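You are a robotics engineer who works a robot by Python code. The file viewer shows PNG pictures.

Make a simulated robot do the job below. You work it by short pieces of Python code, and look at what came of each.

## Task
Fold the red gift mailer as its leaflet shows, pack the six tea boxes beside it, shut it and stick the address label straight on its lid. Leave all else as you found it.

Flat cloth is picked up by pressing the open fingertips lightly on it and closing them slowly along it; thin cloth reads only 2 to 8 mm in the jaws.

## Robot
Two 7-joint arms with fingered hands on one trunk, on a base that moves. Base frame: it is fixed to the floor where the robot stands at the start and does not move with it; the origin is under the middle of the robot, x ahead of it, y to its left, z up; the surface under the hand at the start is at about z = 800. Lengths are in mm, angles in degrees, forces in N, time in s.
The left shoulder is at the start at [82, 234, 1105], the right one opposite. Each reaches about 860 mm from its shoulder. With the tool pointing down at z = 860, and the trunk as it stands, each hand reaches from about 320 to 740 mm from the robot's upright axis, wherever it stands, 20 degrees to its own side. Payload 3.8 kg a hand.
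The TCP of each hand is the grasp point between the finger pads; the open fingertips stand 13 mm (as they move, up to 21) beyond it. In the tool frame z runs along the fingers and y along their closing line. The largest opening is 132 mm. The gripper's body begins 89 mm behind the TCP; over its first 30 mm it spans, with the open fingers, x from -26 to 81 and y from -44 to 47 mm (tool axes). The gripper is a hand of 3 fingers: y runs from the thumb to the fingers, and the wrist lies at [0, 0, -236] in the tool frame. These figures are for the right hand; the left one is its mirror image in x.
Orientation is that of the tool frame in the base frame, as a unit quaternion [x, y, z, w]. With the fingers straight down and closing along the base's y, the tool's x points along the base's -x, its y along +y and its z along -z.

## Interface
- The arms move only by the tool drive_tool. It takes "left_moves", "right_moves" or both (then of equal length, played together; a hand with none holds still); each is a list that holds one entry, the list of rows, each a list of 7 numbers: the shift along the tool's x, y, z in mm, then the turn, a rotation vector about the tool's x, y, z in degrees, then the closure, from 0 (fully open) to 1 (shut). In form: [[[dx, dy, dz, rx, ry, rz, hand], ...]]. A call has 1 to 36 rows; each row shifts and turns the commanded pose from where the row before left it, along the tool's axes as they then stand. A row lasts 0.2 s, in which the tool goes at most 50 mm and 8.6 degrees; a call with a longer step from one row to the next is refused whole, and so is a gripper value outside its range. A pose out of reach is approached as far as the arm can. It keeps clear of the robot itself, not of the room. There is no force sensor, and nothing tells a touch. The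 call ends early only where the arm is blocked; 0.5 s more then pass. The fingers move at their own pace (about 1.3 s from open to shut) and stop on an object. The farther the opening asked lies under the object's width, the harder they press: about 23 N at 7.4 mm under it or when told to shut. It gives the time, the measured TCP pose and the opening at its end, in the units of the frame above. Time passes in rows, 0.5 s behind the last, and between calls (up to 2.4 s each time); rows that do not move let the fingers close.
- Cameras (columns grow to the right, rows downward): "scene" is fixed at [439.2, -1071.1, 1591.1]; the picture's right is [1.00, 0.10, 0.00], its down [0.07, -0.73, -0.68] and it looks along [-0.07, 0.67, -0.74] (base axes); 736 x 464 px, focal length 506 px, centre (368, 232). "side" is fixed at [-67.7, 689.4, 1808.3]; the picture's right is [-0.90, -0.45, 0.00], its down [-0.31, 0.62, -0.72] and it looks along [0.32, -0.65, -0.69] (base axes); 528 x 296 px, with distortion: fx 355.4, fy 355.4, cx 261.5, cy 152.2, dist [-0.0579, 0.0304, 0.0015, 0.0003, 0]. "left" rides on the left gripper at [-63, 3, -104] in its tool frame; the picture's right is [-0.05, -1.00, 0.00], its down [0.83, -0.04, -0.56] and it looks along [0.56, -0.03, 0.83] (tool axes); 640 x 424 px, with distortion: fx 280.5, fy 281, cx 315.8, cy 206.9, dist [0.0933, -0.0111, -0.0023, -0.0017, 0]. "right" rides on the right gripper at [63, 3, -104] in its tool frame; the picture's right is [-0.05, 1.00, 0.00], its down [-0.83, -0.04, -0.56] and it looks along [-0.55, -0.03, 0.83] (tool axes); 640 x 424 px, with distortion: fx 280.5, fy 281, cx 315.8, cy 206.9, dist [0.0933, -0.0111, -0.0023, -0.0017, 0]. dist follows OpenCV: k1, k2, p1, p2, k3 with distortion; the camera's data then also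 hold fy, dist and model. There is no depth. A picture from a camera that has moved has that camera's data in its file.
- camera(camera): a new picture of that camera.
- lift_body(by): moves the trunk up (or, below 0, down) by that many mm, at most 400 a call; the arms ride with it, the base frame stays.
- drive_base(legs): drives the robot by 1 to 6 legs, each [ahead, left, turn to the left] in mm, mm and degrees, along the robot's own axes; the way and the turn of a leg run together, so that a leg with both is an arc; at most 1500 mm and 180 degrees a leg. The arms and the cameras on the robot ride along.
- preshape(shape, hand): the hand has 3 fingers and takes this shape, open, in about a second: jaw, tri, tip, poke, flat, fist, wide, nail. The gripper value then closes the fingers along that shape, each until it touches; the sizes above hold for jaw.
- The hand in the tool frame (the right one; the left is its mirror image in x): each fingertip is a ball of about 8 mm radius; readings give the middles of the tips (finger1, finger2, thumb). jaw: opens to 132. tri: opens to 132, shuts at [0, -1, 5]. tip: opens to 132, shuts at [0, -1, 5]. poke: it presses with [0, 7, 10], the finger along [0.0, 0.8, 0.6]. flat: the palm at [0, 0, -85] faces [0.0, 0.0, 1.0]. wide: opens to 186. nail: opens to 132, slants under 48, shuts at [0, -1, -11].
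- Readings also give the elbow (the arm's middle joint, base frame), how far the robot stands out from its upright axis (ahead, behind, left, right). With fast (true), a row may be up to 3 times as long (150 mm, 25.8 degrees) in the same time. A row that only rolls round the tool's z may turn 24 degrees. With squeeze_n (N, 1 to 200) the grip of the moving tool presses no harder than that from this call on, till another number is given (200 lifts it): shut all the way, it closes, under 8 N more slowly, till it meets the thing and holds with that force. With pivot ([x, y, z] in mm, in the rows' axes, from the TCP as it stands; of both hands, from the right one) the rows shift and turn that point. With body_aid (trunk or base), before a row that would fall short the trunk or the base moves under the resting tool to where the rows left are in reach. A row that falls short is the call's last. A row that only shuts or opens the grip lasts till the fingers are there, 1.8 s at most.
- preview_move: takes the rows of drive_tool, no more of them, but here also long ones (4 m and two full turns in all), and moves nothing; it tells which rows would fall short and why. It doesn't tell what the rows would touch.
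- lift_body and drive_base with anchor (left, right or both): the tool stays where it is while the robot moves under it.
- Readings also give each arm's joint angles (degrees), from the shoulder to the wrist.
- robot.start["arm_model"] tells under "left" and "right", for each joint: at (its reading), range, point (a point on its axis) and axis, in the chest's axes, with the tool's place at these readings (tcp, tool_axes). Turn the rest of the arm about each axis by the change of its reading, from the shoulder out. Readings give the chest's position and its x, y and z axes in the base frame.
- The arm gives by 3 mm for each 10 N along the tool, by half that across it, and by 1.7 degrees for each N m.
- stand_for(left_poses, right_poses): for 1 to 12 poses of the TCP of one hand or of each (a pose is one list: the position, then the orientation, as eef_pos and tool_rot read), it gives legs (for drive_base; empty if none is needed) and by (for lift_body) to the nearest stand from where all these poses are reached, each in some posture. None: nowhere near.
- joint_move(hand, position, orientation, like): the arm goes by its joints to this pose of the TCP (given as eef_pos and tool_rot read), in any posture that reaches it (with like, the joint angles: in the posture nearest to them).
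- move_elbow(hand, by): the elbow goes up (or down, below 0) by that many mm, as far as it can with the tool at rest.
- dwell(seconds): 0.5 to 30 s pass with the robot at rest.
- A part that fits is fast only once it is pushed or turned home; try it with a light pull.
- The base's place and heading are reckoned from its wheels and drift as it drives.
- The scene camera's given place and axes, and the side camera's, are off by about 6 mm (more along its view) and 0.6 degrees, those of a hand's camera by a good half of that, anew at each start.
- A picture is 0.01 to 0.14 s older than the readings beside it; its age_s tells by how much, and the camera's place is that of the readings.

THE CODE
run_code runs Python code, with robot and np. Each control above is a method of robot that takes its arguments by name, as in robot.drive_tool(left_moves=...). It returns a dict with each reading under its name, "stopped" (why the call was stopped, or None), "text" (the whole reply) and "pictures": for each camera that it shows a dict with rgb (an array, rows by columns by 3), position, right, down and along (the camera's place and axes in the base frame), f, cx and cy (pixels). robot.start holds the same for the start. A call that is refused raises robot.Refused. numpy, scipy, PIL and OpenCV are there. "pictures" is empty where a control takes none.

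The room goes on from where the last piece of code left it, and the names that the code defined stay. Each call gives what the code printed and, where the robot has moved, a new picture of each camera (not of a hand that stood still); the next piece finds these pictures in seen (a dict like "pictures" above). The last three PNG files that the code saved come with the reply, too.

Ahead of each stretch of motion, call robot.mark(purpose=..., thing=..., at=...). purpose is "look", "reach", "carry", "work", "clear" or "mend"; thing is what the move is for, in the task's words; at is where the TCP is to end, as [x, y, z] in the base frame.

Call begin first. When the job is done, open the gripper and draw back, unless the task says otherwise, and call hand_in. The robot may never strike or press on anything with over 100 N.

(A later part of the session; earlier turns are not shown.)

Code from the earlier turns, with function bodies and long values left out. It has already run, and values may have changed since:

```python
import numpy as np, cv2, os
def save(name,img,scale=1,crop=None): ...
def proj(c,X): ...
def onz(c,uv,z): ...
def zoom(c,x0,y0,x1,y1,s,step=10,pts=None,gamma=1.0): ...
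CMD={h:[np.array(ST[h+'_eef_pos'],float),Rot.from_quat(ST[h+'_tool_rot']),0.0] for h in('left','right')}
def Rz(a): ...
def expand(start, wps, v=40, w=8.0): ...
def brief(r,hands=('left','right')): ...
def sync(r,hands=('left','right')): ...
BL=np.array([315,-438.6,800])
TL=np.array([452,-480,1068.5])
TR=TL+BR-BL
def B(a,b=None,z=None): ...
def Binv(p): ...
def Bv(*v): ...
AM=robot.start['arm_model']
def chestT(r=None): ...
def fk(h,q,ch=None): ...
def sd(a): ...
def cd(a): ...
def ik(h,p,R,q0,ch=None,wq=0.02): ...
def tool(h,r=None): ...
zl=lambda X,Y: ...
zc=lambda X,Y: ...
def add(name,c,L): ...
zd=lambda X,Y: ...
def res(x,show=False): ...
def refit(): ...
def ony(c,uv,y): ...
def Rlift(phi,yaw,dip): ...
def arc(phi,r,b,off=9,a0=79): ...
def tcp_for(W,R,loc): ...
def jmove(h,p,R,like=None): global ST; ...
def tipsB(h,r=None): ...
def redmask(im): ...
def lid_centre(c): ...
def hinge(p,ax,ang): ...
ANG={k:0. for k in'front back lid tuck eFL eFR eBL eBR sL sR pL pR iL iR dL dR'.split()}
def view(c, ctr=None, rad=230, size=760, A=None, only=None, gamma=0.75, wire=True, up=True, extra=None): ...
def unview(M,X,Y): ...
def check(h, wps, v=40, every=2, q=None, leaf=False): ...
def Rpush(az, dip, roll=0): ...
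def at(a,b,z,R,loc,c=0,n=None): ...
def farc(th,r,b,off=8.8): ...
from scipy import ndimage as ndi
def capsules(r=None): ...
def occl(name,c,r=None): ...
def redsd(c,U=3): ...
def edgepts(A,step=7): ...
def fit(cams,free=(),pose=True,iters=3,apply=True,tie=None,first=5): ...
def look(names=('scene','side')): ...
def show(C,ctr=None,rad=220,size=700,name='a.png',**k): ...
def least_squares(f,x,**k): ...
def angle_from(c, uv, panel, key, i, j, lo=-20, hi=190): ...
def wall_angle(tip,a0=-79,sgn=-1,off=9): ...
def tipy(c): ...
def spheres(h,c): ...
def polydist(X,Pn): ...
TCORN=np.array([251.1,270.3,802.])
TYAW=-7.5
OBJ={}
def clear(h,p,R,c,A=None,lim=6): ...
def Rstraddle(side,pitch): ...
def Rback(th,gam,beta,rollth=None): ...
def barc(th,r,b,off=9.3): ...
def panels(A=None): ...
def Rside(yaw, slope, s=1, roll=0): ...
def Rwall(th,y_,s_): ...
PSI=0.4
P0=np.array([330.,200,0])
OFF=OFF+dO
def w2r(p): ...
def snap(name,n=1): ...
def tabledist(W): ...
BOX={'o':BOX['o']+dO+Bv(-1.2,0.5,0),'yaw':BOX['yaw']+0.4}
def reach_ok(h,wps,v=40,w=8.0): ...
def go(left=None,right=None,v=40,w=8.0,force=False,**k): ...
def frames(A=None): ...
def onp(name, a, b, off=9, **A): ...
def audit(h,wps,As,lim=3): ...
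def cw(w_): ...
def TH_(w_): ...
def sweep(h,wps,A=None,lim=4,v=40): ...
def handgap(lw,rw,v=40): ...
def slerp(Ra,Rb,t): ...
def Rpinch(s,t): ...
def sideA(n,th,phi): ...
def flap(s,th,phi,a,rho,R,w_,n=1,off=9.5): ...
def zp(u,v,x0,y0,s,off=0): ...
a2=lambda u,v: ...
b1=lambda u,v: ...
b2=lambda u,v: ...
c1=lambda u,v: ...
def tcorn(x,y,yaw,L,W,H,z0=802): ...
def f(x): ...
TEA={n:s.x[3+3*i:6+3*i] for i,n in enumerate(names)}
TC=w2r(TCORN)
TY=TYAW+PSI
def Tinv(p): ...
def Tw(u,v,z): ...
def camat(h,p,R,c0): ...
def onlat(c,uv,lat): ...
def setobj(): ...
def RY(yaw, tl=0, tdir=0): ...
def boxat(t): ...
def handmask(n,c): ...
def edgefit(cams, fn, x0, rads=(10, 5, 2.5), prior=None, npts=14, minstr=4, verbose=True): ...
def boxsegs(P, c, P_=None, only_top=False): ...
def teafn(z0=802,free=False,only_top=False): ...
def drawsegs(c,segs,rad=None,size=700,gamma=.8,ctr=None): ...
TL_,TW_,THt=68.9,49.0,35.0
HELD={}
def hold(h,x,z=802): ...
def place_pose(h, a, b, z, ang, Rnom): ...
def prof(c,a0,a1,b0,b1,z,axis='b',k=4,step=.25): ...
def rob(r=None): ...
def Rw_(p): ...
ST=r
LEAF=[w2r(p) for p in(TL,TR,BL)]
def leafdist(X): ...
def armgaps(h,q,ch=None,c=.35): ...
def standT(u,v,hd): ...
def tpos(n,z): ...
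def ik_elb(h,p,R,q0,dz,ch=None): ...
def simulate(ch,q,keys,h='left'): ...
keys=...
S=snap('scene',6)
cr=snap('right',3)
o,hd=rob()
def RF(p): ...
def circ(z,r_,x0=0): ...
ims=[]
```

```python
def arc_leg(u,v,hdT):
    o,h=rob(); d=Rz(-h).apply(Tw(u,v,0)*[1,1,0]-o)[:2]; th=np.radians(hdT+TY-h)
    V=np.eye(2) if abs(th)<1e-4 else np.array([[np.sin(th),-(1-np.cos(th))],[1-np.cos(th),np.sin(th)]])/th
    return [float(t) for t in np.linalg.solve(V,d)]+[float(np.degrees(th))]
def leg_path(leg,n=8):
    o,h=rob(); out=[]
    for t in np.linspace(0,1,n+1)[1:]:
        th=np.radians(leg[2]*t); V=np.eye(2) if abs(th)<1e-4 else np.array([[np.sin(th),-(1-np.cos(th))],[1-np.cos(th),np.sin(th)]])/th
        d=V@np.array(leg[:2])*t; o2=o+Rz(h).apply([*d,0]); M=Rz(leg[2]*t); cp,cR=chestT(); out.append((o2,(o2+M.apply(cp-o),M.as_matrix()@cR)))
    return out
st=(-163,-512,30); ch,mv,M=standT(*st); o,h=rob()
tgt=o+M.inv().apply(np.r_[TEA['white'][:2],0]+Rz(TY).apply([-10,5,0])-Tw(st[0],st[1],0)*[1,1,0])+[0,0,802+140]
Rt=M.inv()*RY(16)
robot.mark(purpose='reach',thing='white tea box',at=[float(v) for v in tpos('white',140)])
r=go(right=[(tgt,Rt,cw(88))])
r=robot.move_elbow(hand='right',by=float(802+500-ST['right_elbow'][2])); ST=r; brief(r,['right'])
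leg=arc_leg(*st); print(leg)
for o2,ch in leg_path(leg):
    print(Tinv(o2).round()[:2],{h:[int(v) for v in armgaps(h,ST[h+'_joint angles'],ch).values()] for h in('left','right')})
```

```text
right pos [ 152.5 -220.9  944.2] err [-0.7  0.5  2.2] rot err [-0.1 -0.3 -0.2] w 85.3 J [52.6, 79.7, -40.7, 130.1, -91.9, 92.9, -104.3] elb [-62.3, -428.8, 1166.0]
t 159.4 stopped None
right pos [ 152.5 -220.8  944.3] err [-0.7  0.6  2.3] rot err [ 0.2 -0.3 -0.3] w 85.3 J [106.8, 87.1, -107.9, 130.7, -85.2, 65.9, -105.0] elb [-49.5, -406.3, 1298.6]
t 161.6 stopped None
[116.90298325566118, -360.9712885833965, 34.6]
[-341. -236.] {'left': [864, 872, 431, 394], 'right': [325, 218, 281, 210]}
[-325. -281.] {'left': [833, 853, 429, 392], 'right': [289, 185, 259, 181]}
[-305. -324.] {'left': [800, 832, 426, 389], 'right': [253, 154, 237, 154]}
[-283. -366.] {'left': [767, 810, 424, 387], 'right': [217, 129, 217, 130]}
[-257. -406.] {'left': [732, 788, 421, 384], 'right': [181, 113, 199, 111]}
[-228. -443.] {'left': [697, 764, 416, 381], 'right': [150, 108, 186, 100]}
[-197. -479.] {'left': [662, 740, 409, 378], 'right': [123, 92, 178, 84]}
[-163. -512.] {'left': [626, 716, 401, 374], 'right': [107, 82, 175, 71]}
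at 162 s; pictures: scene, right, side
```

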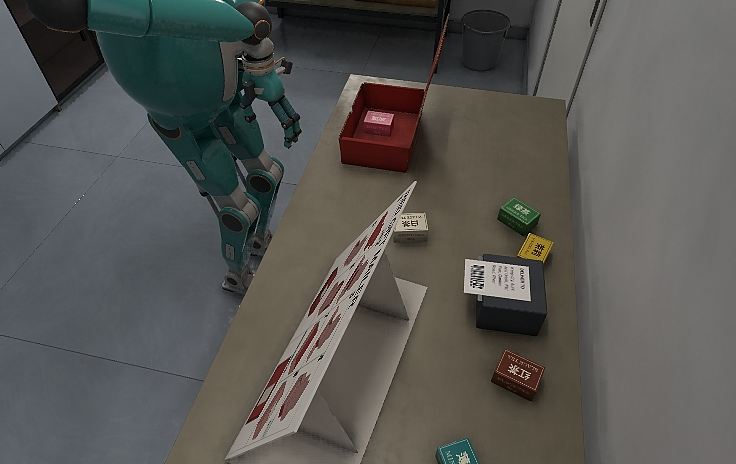

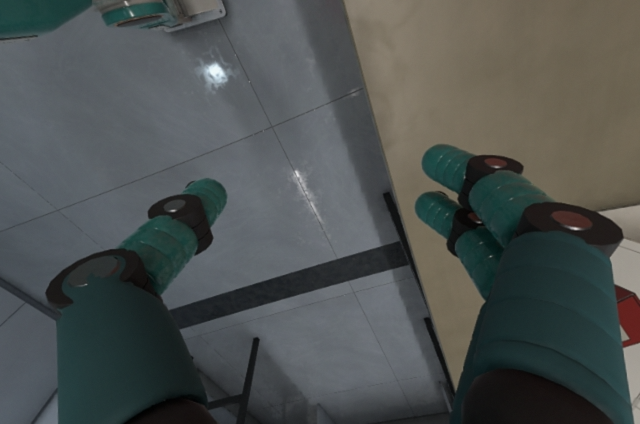

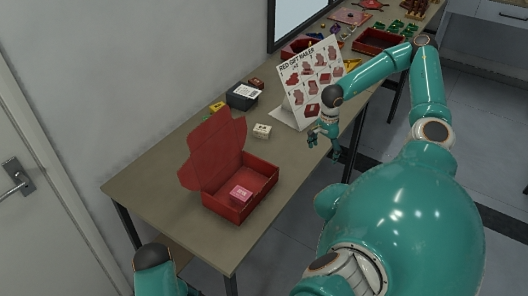

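```python
r=robot.drive_base(legs=[leg]); ST=r; sync(r); brief(r); print(Tinv(rob()[0]).round(),rob()[1]-TY,Tinv(tool('right')[0]).round(),r['stopped'])
cr=snap('right',3); S=snap('scene',4); D=snap('side',4)
x=edgefit({'right':cr},teafn(),TEA['white'],rads=(16,8,4,2.5))
save('a.png',np.hstack([drawsegs(cr,teafn()(x,cr)),view(cr,[0,-100,0],400,700)]))
```

```text
left pos [143.4 305.3 968.7] err [0. 0. 0.] rot err [0. 0. 0.] w 87.1 J [46.3, 111.3, -47.4, 124.1, -77.0, 72.1, 75.9] elb [-143.1, 313.3, 1291.9]
right pos [ 444.9 -335.1  944.4] err [0. 0. 0.] rot err [0. 0. 0.] w 85.3 J [106.7, 87.1, -107.8, 130.7, -85.2, 65.9, -105.0] elb [383.0, -605.9, 1299.0]
t 165.4 stopped None
[-167. -504. -802.] 30.1 [ 265. -576.  142.] None
fit [ 458.3 -342.9    8.1] d [-0.9 10.3 -0.5] n 91 med 0.17
at 165 s; pictures: scene, right, left, side, a.png
```

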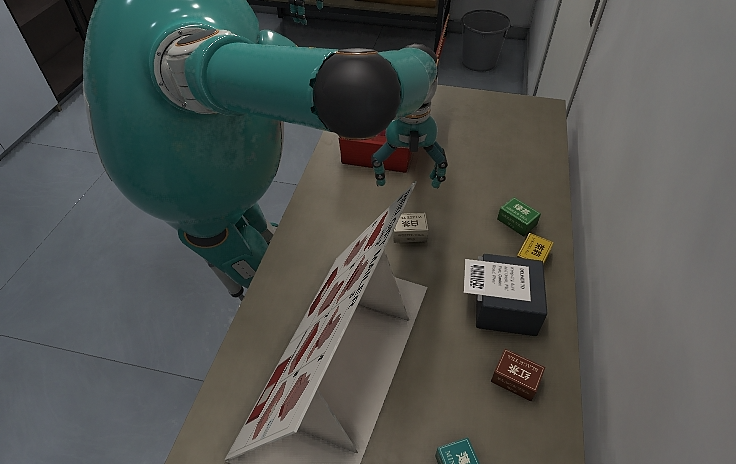

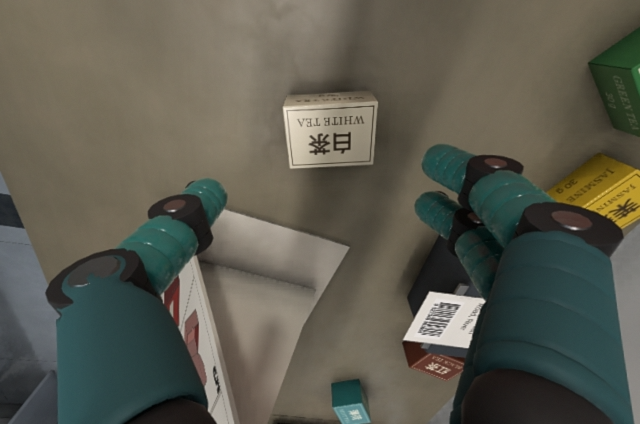

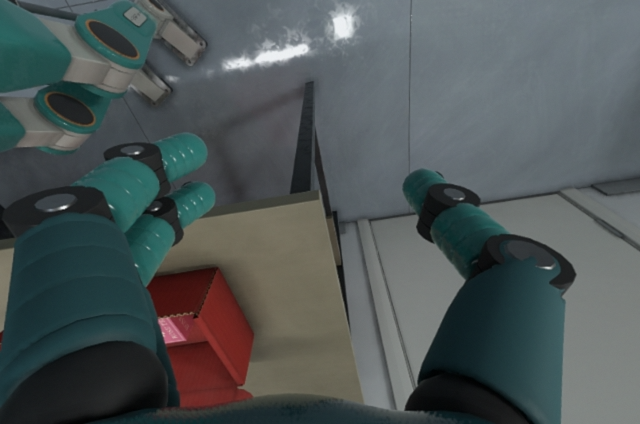

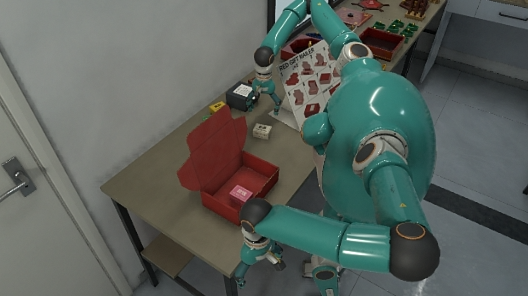

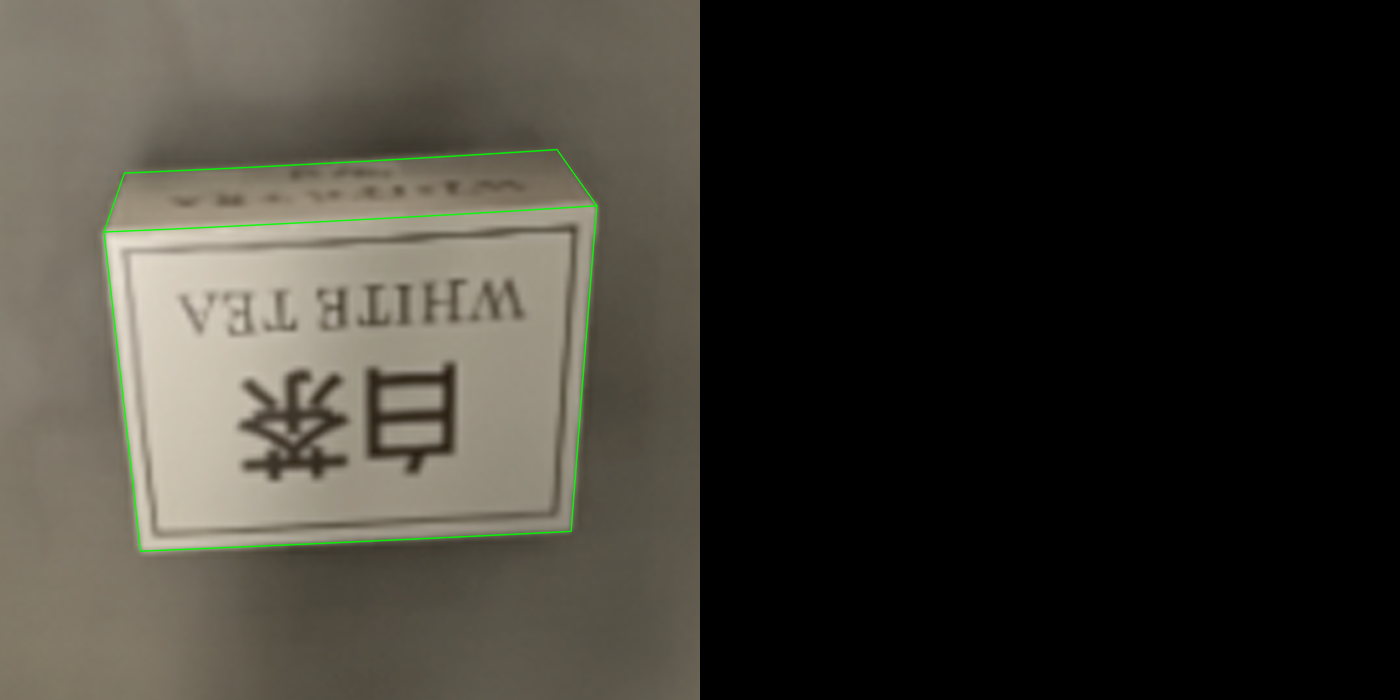

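```python
def reframe(old,new):
    global OFF,PSI,TC,TY,LEAF
    old=np.array(old)[:,:2]; new=np.array(new)[:,:2]; mo,mn=old.mean(0),new.mean(0); a_=old-mo;b_=new-mn
    d=np.degrees(np.arctan2((a_[:,0]*b_[:,1]-a_[:,1]*b_[:,0]).sum(),(a_*b_).sum()))
    T=lambda p:Rz(d).apply(np.array(p,float)-np.r_[mo,0])+np.r_[mn,0]
    print('turn',round(d,2),'shift',(mn-mo).round(1),'res',(T(np.c_[old,np.zeros(len(old))])[:,:2]-new).round(1).tolist())
    OFF=T(P0+OFF)-P0; PSI+=d; TC=w2r(TCORN); TY=TYAW+PSI; LEAF=[w2r(p) for p in(TL,TR,BL)]
    BOX['o']=T(BOX['o']); BOX['yaw']+=d
    for n,t in TEA.items(): TEA[n]=np.r_[T(np.r_[t[:2],0])[:2],t[2]+d,t[3:]]
    setobj()
cl=snap('left',3)
xg=edgefit({'right':cr},teafn(),TEA['green']+[-1,10,0],rads=(12,6,3))
xm=edgefit({'right':cr},teafn(),TEA['mint']+[-1,10,0],rads=(8,4,2))
print(onz(cr,(350.5,246),803).round(1),Tw(344,-725,1).round(1))
print(onz(cl,(318,190),802).round(1),TC.round(1))
save('a.png',np.hstack([zoom(cl,130,170,350,424,3.3,gamma=.7,pts=proj(cl,B([[-79,123.5,0],[79,123.5,0],[-79,123.5,74],[79,123.5,74]]))),zoom(cr,300,170,520,424,3.3,gamma=.8)]))
```

```text
fit [ 687.6 -288.9  -41.9] d [-0.9 -1.4 -0.2] n 44 med 0.21
fit [ 551.7 -817.1  -68.1] d [-2.7 -0.9 -0.6] n 77 med 0.03
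[ 500.8 -482.1  803. ] [ 504.7 -492.6  803. ]
[241.4 279.8 802. ] [252.9 269.3 802. ]
at 165 s; pictures: a.png
```

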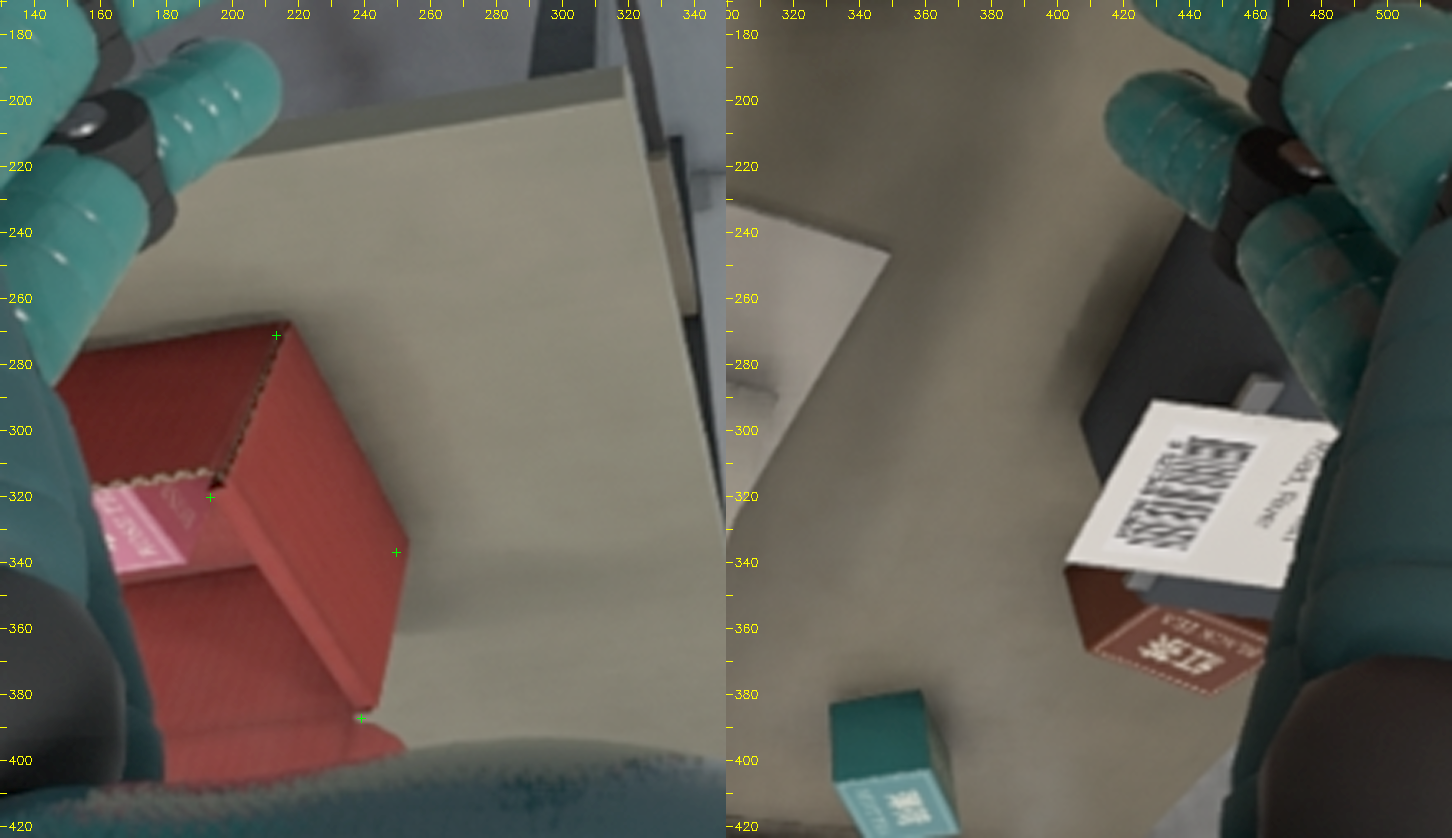

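```python
old=[np.r_[TEA['white'][:2],0],np.r_[TEA['green'][:2],0],np.r_[TEA['mint'][:2],0],TC,B(-79,123.5,0),B(79,123.5,0)]
new=[np.r_[x[:2],0],np.r_[xg[:2],0],np.r_[xm[:2],0],onz(cl,(318.5,199.5),802),onz(cl,(217.5,266.8),802),onz(cl,(253.5,333.5),802)]
reframe(old,new)
TEA['white']=x; TEA['green']=xg; TEA['mint']=xm; setobj()
def gaps(h,wps,every=1):
    q=np.array(ST[h+'_joint angles'],float); W={}
    for i,(p,R,c) in enumerate(expand(CMD[h],wps)):
        q,e=ik(h,p,R,q)
        for k,v in armgaps(h,q,None,c).items():
            if v<W.get(k,(1e9,))[0]: W[k]=(int(v),i)
    print(W,'end',q.round(),'elb',Tinv(fk(h,q)[2][3]).round()); return min(v[0] for v in W.values())
def now(h='right'): print('gaps now',{k:int(v) for k,v in armgaps(h,ST[h+'_joint angles']).items()},'elb',Tinv(ST[h+'_elbow']).round())
Rg=RY(x[2]-TY); g=tpos('white',25)
Rw=[(g+[0,0,60],Rg,cw(86),2),(g+[0,0,20],Rg,cw(86),1),(g,Rg,cw(84),2),(g,Rg,cw(58),2)]
assert gaps('right',Rw)>15
robot.mark(purpose='reach',thing='white tea box',at=[float(v) for v in g])
r=go(right=Rw); now()
cr=snap('right',2); x=edgefit({'right':cr},teafn(),TEA['white']); hold('right',x); print(HELD['right'][0].round(1))
```

```text
turn 0.01 shift [-2.9  9. ] res [[-2.0, -1.3], [-1.0, 0.4], [0.9, -0.1], [-3.8, 1.9], [2.5, -0.2], [3.4, -0.8]]
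{'armleaf': (24, 4), 'handleaf': (74, 1), 'armlid': (101, 4), 'handlid': (54, 1)} end [  93.   78. -113.  123. -100.   53. -101.] elb [ 273. -827.  445.]
right pos [ 459.7 -343.2  826.2] err [ 1.4 -0.3 -0.8] rot err [ 0.1 -0.1 -0.1] w 63.9 J [92.9, 78.2, -113.5, 122.9, -100.1, 52.9, -100.6] elb [417.5, -577.5, 1248.7]
t 168.8 stopped None
gaps now {'armleaf': 23, 'handleaf': 78, 'armlid': 102, 'handlid': 57} elb [ 272. -829.  447.]
fit [ 460.  -343.5    8.1] d [ 1.7 -0.6 -0. ] n 70 med 0.27
[-0.4  0.2 24.2]
at 169 s; pictures: scene, right, side
```

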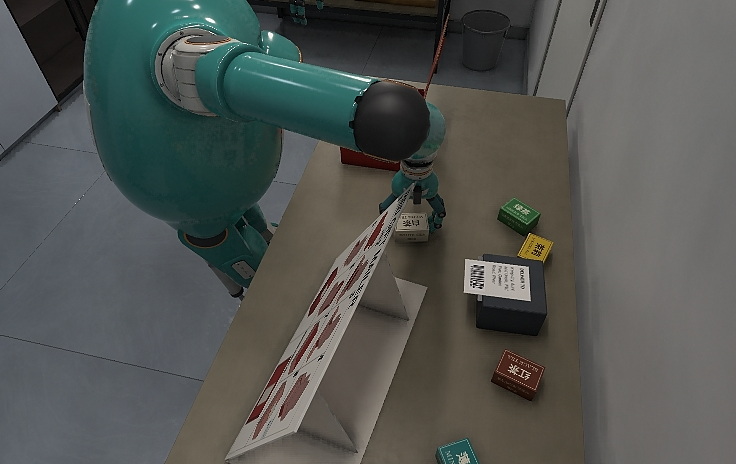

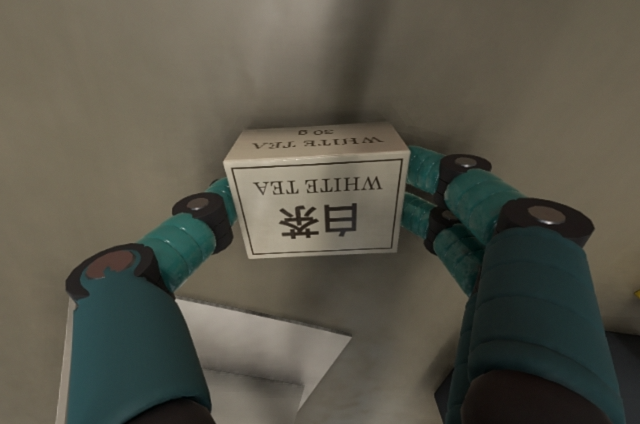

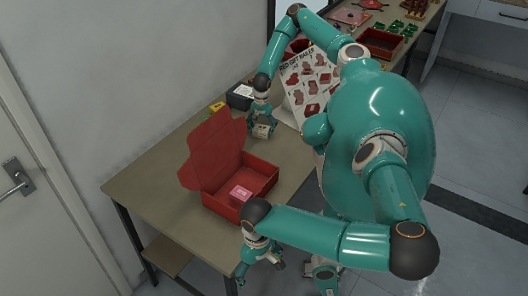

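```python
OBJ.pop('white')
pp,Rp_=place_pose('right',-20,83,88,0,RY(0))
p0=CMD['right'][0]
Rw=[(p0+[0,0,30],Rg,None,1),(Tw(255,-578,95),RY(13),None,2),(Tw(215,-545,118),RY(8),None,2),(Tw(165,-470,122),RY(3),None,2),(B(-20,-60,122),Rp_,None,3),(B(-20,50,120),Rp_,None,3),(pp,Rp_,None,2)]
assert gaps('right',Rw)>15
robot.mark(purpose='carry',thing='white tea box',at=[float(v) for v in pp-[0,0,86]])
r=go(right=Rw); now()
cr=snap('right',3)
def mailfn(x,c,xs=None):
    W=lambda p:np.r_[x[:2],802]+Rz(x[2]).apply(p); cb=Binv(c['position']); sg=[]
    fa=-79-72.5*cd(ANG['front'])
    sg+=[([-77.5,-110,2],[-77.5,110,2]),([77.5,-110,2],[77.5,110,2])]
    for s in(1,-1): sg+=[([-70,s*114.5,2],[70,s*114.5,2]),([-70,s*116,74.5],[70,s*116,74.5]),([-70,s*123.5,74.5],[70,s*123.5,74.5])]
    return [(W(p),W(q)) for p,q in sg]
xb=edgefit({'right':cr},mailfn,np.r_[BOX['o'][:2],BOX['yaw']],rads=(6,4,2.5),npts=24)
save('a.png',drawsegs(cr,mailfn(xb,cr)+teafn(804)(TEA['rose'][:3],cr),size=1100,rad=320,ctr=(320,212),gamma=.7))
```

```text
{'armleaf': (44, 0), 'handleaf': (75, 0), 'armlid': (88, 14), 'handlid': (33, 5)} end [108.  13. -93.  74. -76.  72. -71.] elb [ 211. -475.  432.]
right pos [368.8  66.  914.9] err [-0.  -0.   0.7] rot err [-0.1  0.4  0.1] w 63.8 J [107.3, 13.3, -93.2, 73.6, -75.8, 72.3, -71.1] elb [401.8, -219.9, 1232.2]
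t 172.3 stopped None
gaps now {'armleaf': 219, 'handleaf': 478, 'armlid': 88, 'handlid': 48} elb [ 212. -476.  430.]
fit [379.  -20.2  -7.2] d [ 0.6 -0.9  0. ] n 103 med 0.31
at 172 s; pictures: scene, right, side, a.png
```

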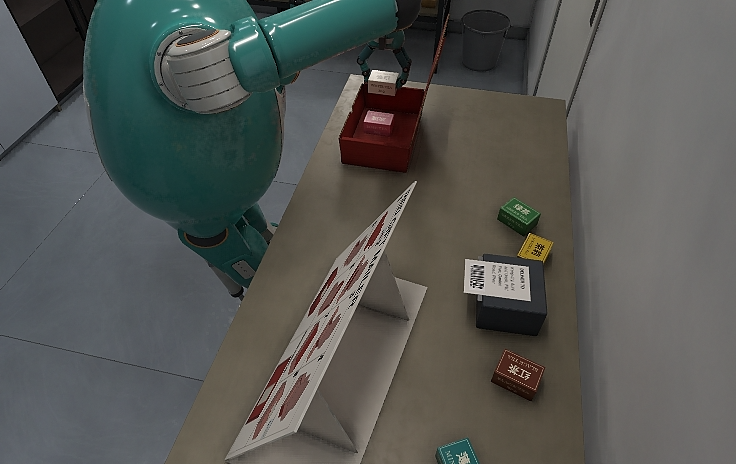

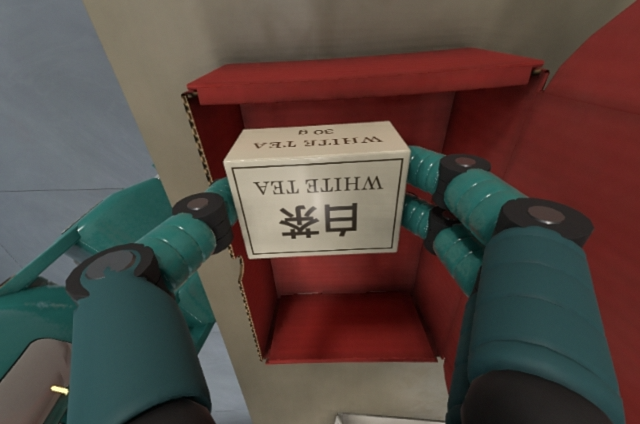

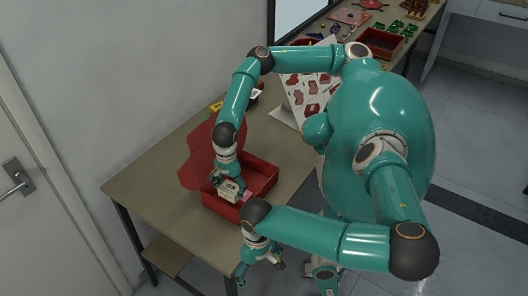

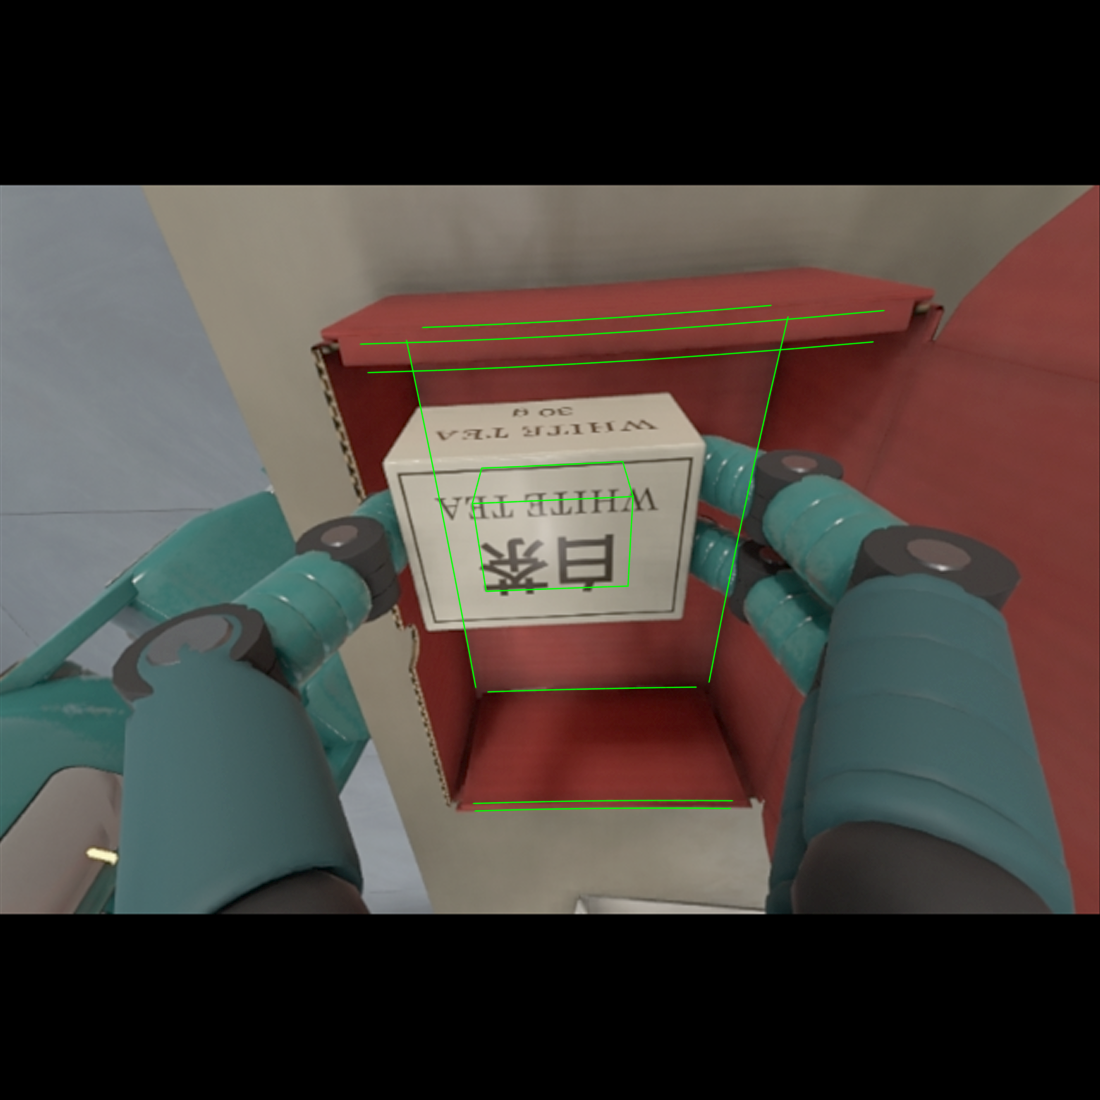

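```python
pp,Rp_=place_pose('right',-20,82.5,4,0,RY(0))
r=go(right=[(pp+[0,0,45],Rp_,None,1),(pp+[0,0,14],Rp_,None,2),(pp,Rp_,None,1)])
cr=snap('right',3)
def heldx(h='right'):
    p,R=tool(h); o,Rr_=HELD[h]; v=(R*Rr_).apply([1,0,0]); f=p+R.apply(o); return np.r_[f[:2],np.degrees(np.arctan2(v[1],v[0]))],f[2]
def inB(x): return np.r_[Binv(np.r_[x[:2],802])[:2],(x[2]-BOX['yaw']+45)%180-45].round(1)
xh,zh=heldx(); xw=edgefit({'right':cr},teafn(zh,only_top=True),xh,rads=(4,2.5)); xr=edgefit({'right':cr},teafn(804,only_top=True),TEA['rose'][:3],rads=(5,3,2))
print('white',inB(xw),zh-802,'rose',inB(xr))
print('front/back floor',prof(cr,-90,-65,-60,-30,2,'a',2),prof(cr,65,90,-60,-30,2,'a',2),'left floor',prof(cr,-40,30,108,122,2,k=2),'right floor',prof(cr,30,60,-125,-105,2,k=2))
save('a.png',drawsegs(cr,teafn(zh,only_top=True)(xw,cr)+teafn(804,only_top=True)(xr,cr),size=900))
```

```text
right pos [369.6  63.5 832.5] err [ 0.8 -2.   2.3] rot err [ 0.1 -0.1  0.2] w 63.8 J [100.0, 8.7, -98.0, 69.2, -81.3, 66.3, -71.2] elb [396.6, -212.3, 1182.2]
t 173.6 stopped None
fit [370.5  64.9  -6.3] d [0.7 1.8 0.7] n 15 med 0.04
fit [361.9  12.1  -6.4] d [-1.3  3.1  0.6] n 56 med 0.26
white [-18.4  82.5   1. ] 6.2998887526138105 rose [-20.3  29.    0.8]
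front/back floor [(-77.8, 59.5), (-68.8, 35.599998474121094)] [(76.5, 22.299999237060547), (82.5, 16.5)] left floor [(109.0, 1.899999976158142), (118.2, 2.0)] right floor [(-112.0, 36.099998474121094), (-109.2, 34.20000076293945)]
at 174 s; pictures: scene, right, side, a.png
```

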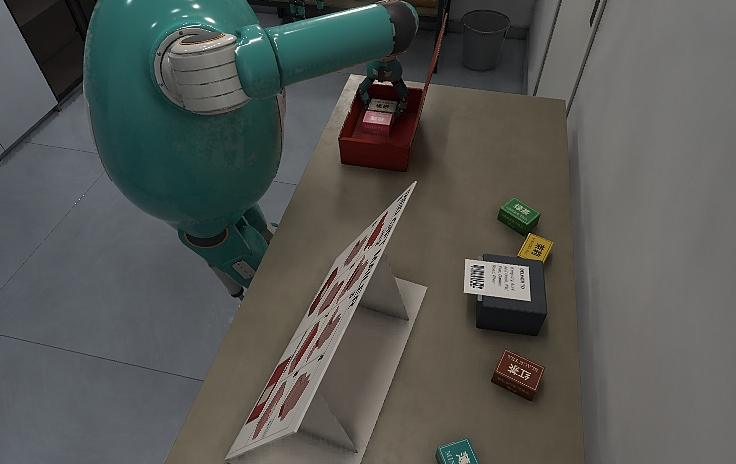

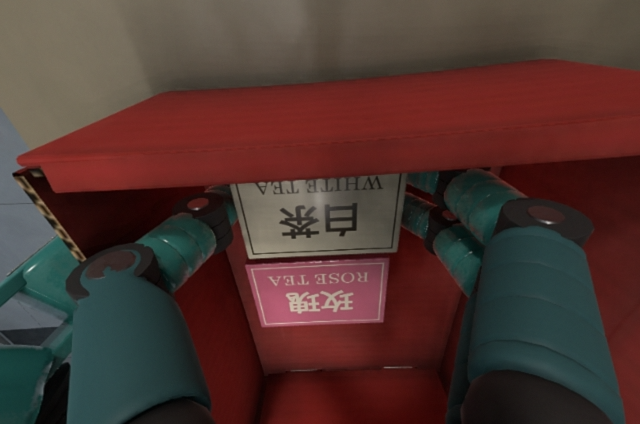

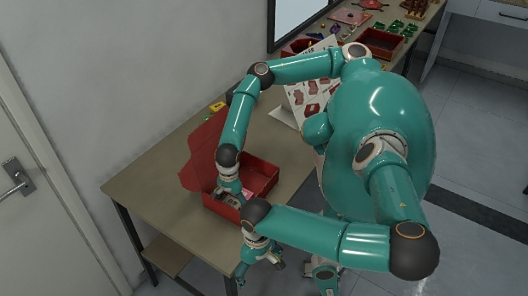

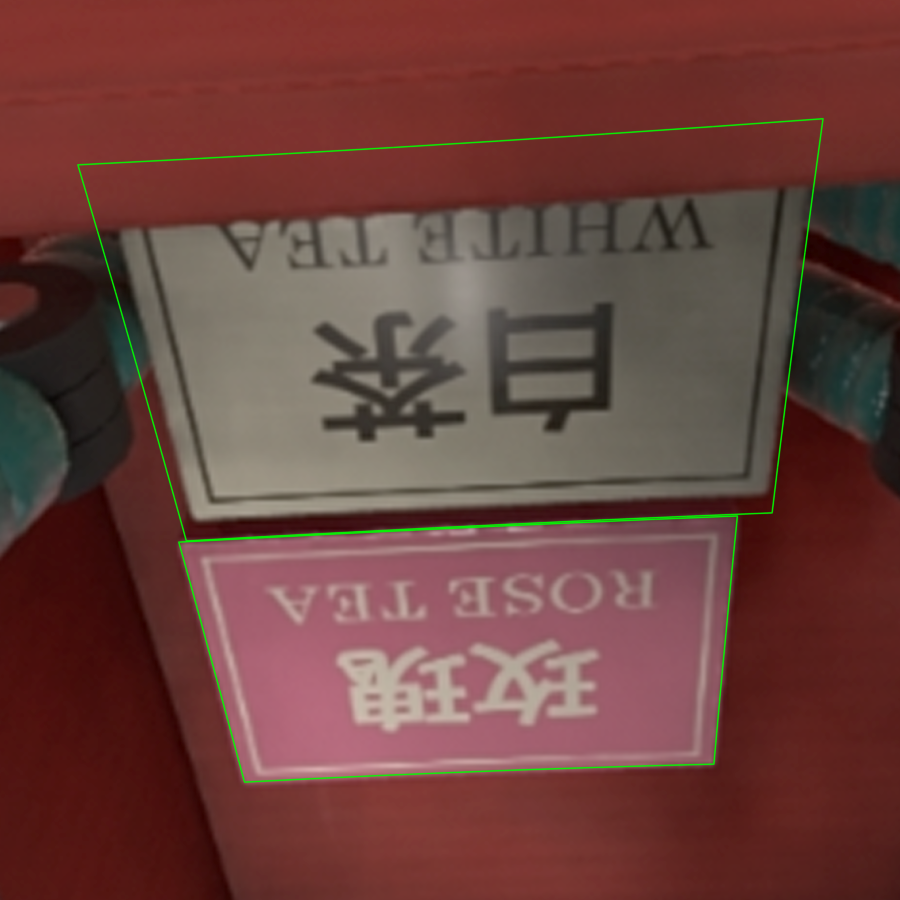

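```python
pp=pp+Bv(0,-1.2,-4.5)
TEA['white']=np.r_[B(-19.5,78.3,0)[:2],BOX['yaw'],1]; setobj()
Rg=RY(TEA['green'][2]-TY); pre=tpos('green',95)
def out_path(b,Rp_,Rn,w_=76,a=-20):
    return [(B(a,b,60),Rp_,cw(w_),1),(B(a,b-8,100),Rp_,cw(w_),1),(B(-20,min(b-60,-100),112),Rp_,cw(w_)),(Tw(170,-480,115),slerp(Rp_,Rn,.15),cw(w_),2),(Tw(235,-560,118),slerp(Rp_,Rn,.4),cw(80),2),(Tw(340,-580,118),slerp(Rp_,Rn,.7),cw(84),3)]
robot.mark(purpose='clear',thing='white tea box',at=[float(v) for v in B(-20,70,100)])
r=go(right=[(pp,Rp_,None,1),(pp,Rp_,cw(75),2)])
cr=snap('right',2); save('a.png',cr['rgb'])
Rw=out_path(78,Rp_,Rg)+[(Tw(450,-535,108),Rg,cw(86),3),(pre,Rg,cw(86),2)]
assert gaps('right',Rw)>15; sweep('right',Rw,lim=3)
robot.mark(purpose='reach',thing='green tea box',at=[float(v) for v in tpos('green',25)])
r=go(right=Rw); now()
cr=snap('right',3); x=edgefit({'right':cr},teafn(),TEA['green'])
D=snap('side',6); save('b.png',np.hstack([drawsegs(cr,teafn()(x,cr)),view(D,[0,0,30],160,700,wire=False)]))
```

```text
right pos [369.1  63.5 825.6] err [ 0.5 -0.8 -0.1] rot err [0.1 0.2 0.1] w 74.2 J [99.4, 8.5, -98.2, 68.9, -81.5, 65.9, -71.4] elb [394.2, -210.7, 1178.3]
t 174.8 stopped None
{'armleaf': (90, 15), 'handleaf': (95, 14), 'armlid': (62, 0), 'handlid': (32, 9)} end [  94.   56. -102.   62.  -69.   70.  -95.] elb [ 302. -708.  425.]
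right pos [ 687.  -289.   896.2] err [-0.6 -0.1 -0.8] rot err [0.3 0.2 0.2] w 84.9 J [94.3, 55.8, -103.5, 61.3, -67.6, 69.1, -96.1] elb [462.5, -459.0, 1227.9]
t 179.5 stopped None
gaps now {'armleaf': 98, 'handleaf': 251, 'armlid': 206, 'handlid': 193} elb [ 302. -705.  426.]
fit [ 689.2 -290.5  -44.5] d [ 1.6 -1.6 -2.6] n 74 med 0.59
at 179 s; pictures: scene, right, side, a.png, b.png
```

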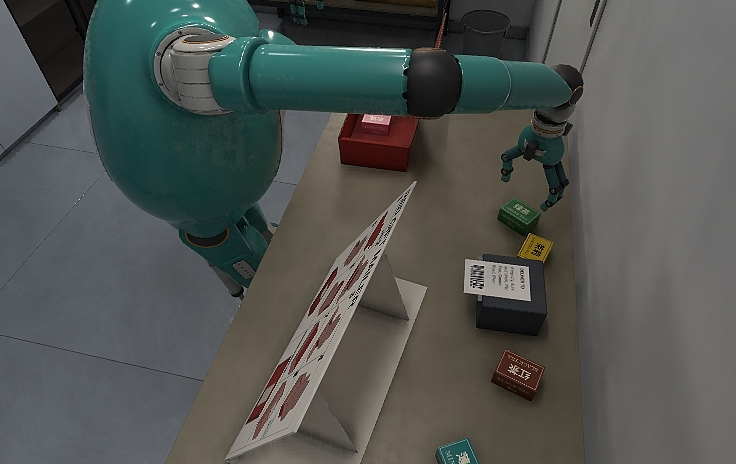

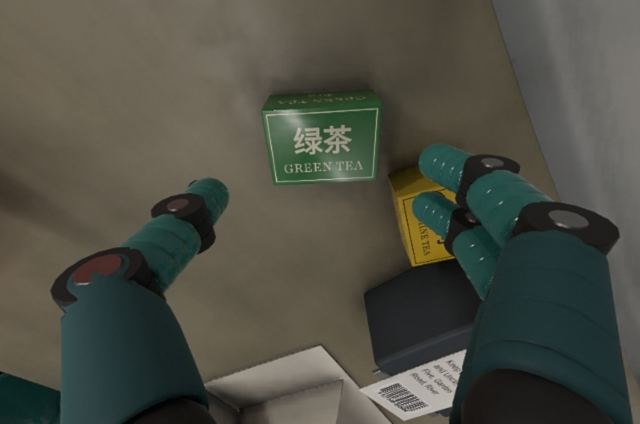

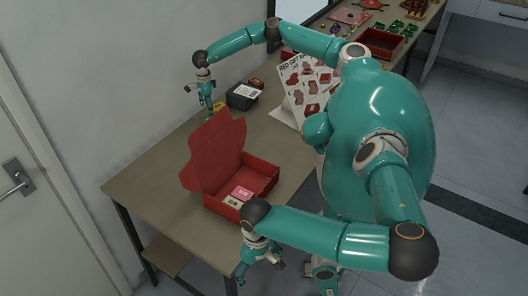

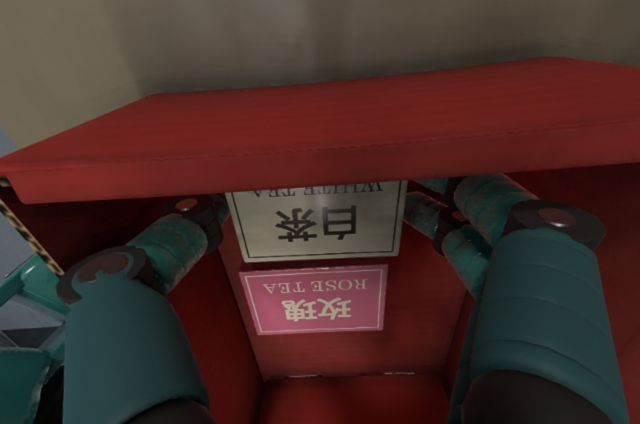

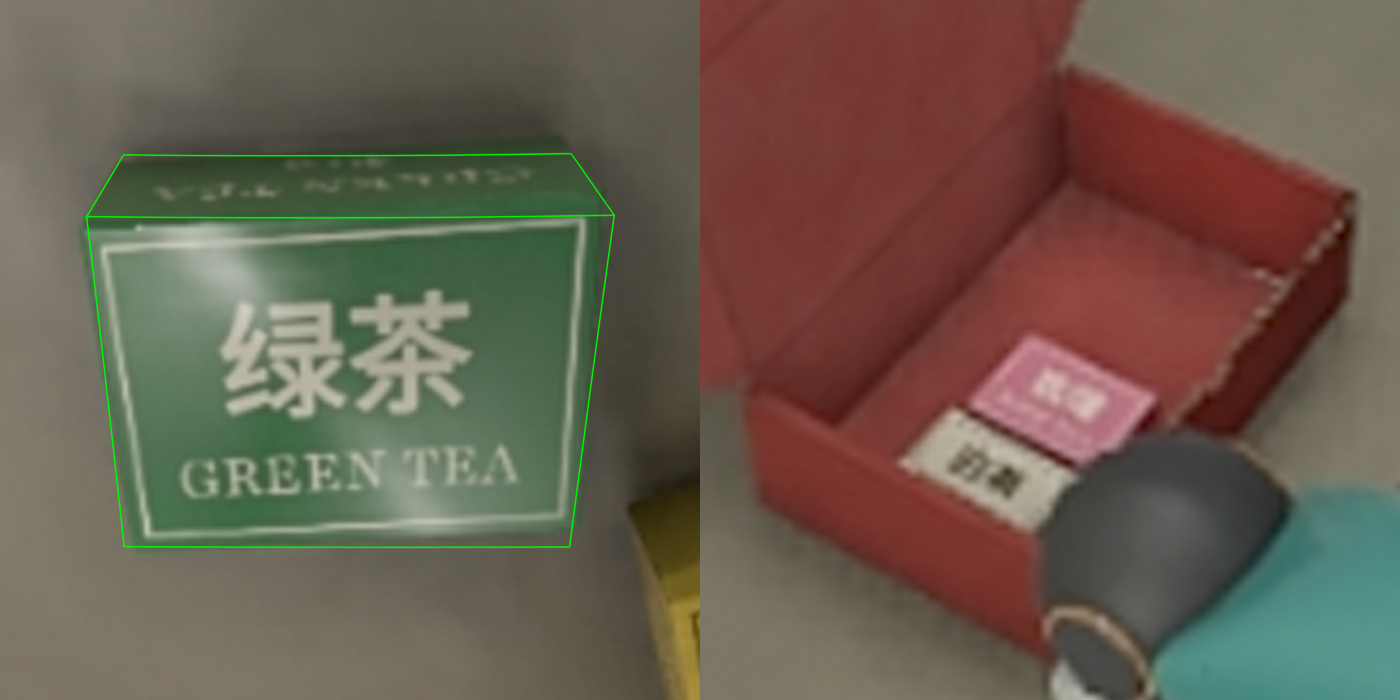

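```python
from scipy.optimize import minimize
def borderfit(c,x0,ztop,n='right',R=6,dyaw=4,freez=False,ins=2.85,verbose=True):
    im=np.sqrt(c['rgb'].astype(np.float32)).mean(2)*16; mk=handmask(n,c) if n else np.zeros(im.shape,bool)
    hl,hw=TL_/2-ins,TW_/2-ins; t=np.linspace(-.9,.9,19); P=[];N=[]
    for s in(1,-1): P+=[np.c_[t*hl,s*hw+0*t],np.c_[s*hl+0*t,t*hw]]; N+=[np.tile([0,1.],(19,1)),np.tile([1.,0],(19,1))]
    P=np.vstack(P);N=np.vstack(N); Q=np.stack([P,P+1.5*N,P-1.5*N]); Q=np.dstack([Q,np.zeros(Q.shape[:2])]).reshape(-1,3)
    def sc(x,sg):
        uv=proj(c,Rz(x[2]).apply(Q)+[x[0],x[1],ztop+(x[3] if len(x)>3 else 0)]); v=ndi.map_coordinates(im,[uv[:,1],uv[:,0]],order=1,mode='nearest').reshape(3,-1)
        r_=np.minimum(sg*(v[0]-v[1]),sg*(v[0]-v[2])); return np.sqrt(np.clip(r_,0,None)+1).mean()-1
    best=max(((sc([x0[0]+dx,x0[1]+dy,x0[2]+dt],sg),dx,dy,dt,sg) for dx in np.arange(-R,R+.1,1) for dy in np.arange(-R,R+.1,1) for dt in np.arange(-dyaw,dyaw+.1,2) for sg in(1,-1)))
    y0=np.array(x0[:3])+best[1:4]
    if freez: y0=np.r_[y0,0]
    s=minimize(lambda y:-sc(y,best[4]),y0,method='Nelder-Mead',options=dict(initial_simplex=y0+np.vstack([np.zeros(len(y0)),np.eye(len(y0))*.7]),xatol=.02,fatol=1e-4))
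    if verbose: print('border',s.x.round(1),'d',(s.x[:3]-x0[:3]).round(1),'score',round(-s.fun,2))
    return s.x
x=borderfit(cr,TEA['green'],837); xz=borderfit(cr,x,837,R=1,dyaw=0,freez=True)
xy_=borderfit(cr,TEA['yellow'],837,R=8)
save('a.png',drawsegs(cr,teafn()(x,cr)+teafn()(xy_,cr),size=800))
Rg=RY(x[2]-TY); TEA['green']=x; setobj()
for w_ in(86,80): print(clear('right',tpos('green',25),Rg,cw(w_),lim=15))
```

```text
border [ 689.6 -289.9  -41.5] d [ 2.  -1.   0.4] score 5.47
border [ 689.6 -289.9  -41.5   -0. ] d [-0. -0. -0.] score 5.47
border [ 708.2 -393.5   63.8] d [ 2.2 -1.6 -1.1] score 2.38
{'table': 'f1tip 12', 'green': 'f2d 7'}
{'table': 'f1tip 12', 'green': 'f2d 4'}
at 179 s; pictures: a.png
```

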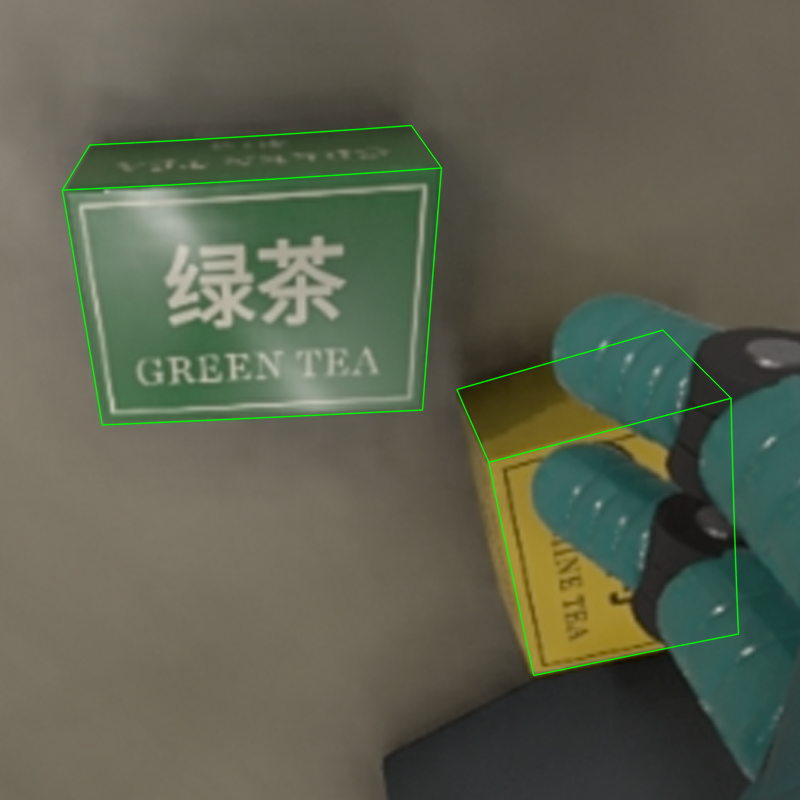

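```python
TEA['yellow']=xy_; setobj()
def pick(n,Rg,z=25,w0=85):
    g=tpos(n,z)-(tool('right')[0]-CMD['right'][0])*[.5,.5,0]
    Rw=[(g+[0,0,35],Rg,cw(w0),1),(g+[0,0,10],Rg,cw(w0),1),(g,Rg,cw(w0-3),1),(g,Rg,cw(58),2)]
    assert gaps('right',Rw)>15
    robot.mark(purpose='reach',thing=n+' tea box',at=[float(v) for v in g])
    r=go(right=Rw); now(); c=snap('right',2); x=borderfit(c,TEA[n][:3],837,R=4); hold('right',x); print('in hand',HELD['right'][0].round(1)); OBJ.pop(n)
    return r
r=pick('green',Rg)
assert ST['right_width']>60
def in_path(pp,Rp_,R0):
    return [(Tw(340,-580,118),slerp(R0,Rp_,.3),None,3),(Tw(235,-560,120),slerp(R0,Rp_,.6),None,3),(Tw(170,-480,122),slerp(R0,Rp_,.85),None,2),(B(-20,-110,122),Rp_,None,2),(pp,Rp_,None)]
pp,Rp_=place_pose('right',-20,-33,88,0,RY(0)); p0=CMD['right'][0]
Rw=[(p0+[0,0,25],Rg,None,1),(Tw(455,-535,92),Rg,None,2)]+in_path(pp,Rp_,Rg)+[(pp-[0,0,44],Rp_,None,2)]
assert gaps('right',Rw)>15
robot.mark(purpose='carry',thing='green tea box',at=[float(v) for v in pp-[0,0,86]])
r=go(right=Rw); now()
def survey(names,held=None):
    c=snap('right',3); sg=[]
    for n in names:
        x=borderfit(c,TEA[n][:3],839,R=5,verbose=False); print(n,inB(x)); sg+=teafn(804,only_top=True)(x,c); survey.x[n]=x
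    if held:
        xh,zh=heldx(); x=borderfit(c,xh,zh+THt,R=2,dyaw=2,verbose=False); print('held',inB(x),'foot z',round(zh-802,1)); sg+=teafn(zh,only_top=True)(x,c); survey.x['held']=x
    xb=edgefit({'right':c},mailfn,np.r_[BOX['o'][:2],BOX['yaw']],rads=(5,3,2),npts=24); survey.xb=xb
    save('a.png',drawsegs(c,sg+mailfn(xb,c),size=1100,rad=260,ctr=(320,212),gamma=.7)); return c
survey.x={}
cr=survey(['rose'],True)
```

```text
{'armleaf': (58, 2), 'handleaf': (252, 0), 'armlid': (179, 2), 'handlid': (197, 0)} end [  87.   51. -104.   55.  -68.   64.  -98.] elb [ 302. -690.  384.]
right pos [ 690.2 -289.1  825.8] err [ 0.3  0.8 -1.2] rot err [ 0.2 -0.2 -0.2] w 63.9 J [87.1, 50.8, -103.1, 55.3, -68.7, 63.7, -98.1] elb [466.2, -443.3, 1185.3]
t 181.8 stopped None
gaps now {'armleaf': 56, 'handleaf': 252, 'armlid': 178, 'handlid': 200} elb [ 304. -689.  383.]
border [ 691.8 -290.6  -41.4] d [ 2.3 -0.7  0.1] score 6.01
in hand [-0.2  2.3 23.8]
{'armleaf': (71, 0), 'handleaf': (95, 6), 'armlid': (62, 17), 'handlid': (35, 8)} end [103.  29. -99. 104. -87.  64. -56.] elb [ 265. -552.  434.]
right pos [351.8 -49.4 872. ] err [-0.4 -0.4  2.2] rot err [ 0.3  0.1 -0.3] w 57.6 J [104.5, 29.2, -100.5, 103.7, -85.9, 62.4, -56.2] elb [443.3, -301.3, 1243.5]
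t 185.9 stopped None
gaps now {'armleaf': 172, 'handleaf': 359, 'armlid': 64, 'handlid': 44} elb [ 263. -551.  442.]
rose [-23.4  27.9   1.4]
held [-20.3 -33.4   0. ] foot z 46.2
fit [374.5 -18.2  -5.6] d [-3.9  1.   1.7] n 72 med 0.22
at 186 s; pictures: scene, right, side, a.png
```

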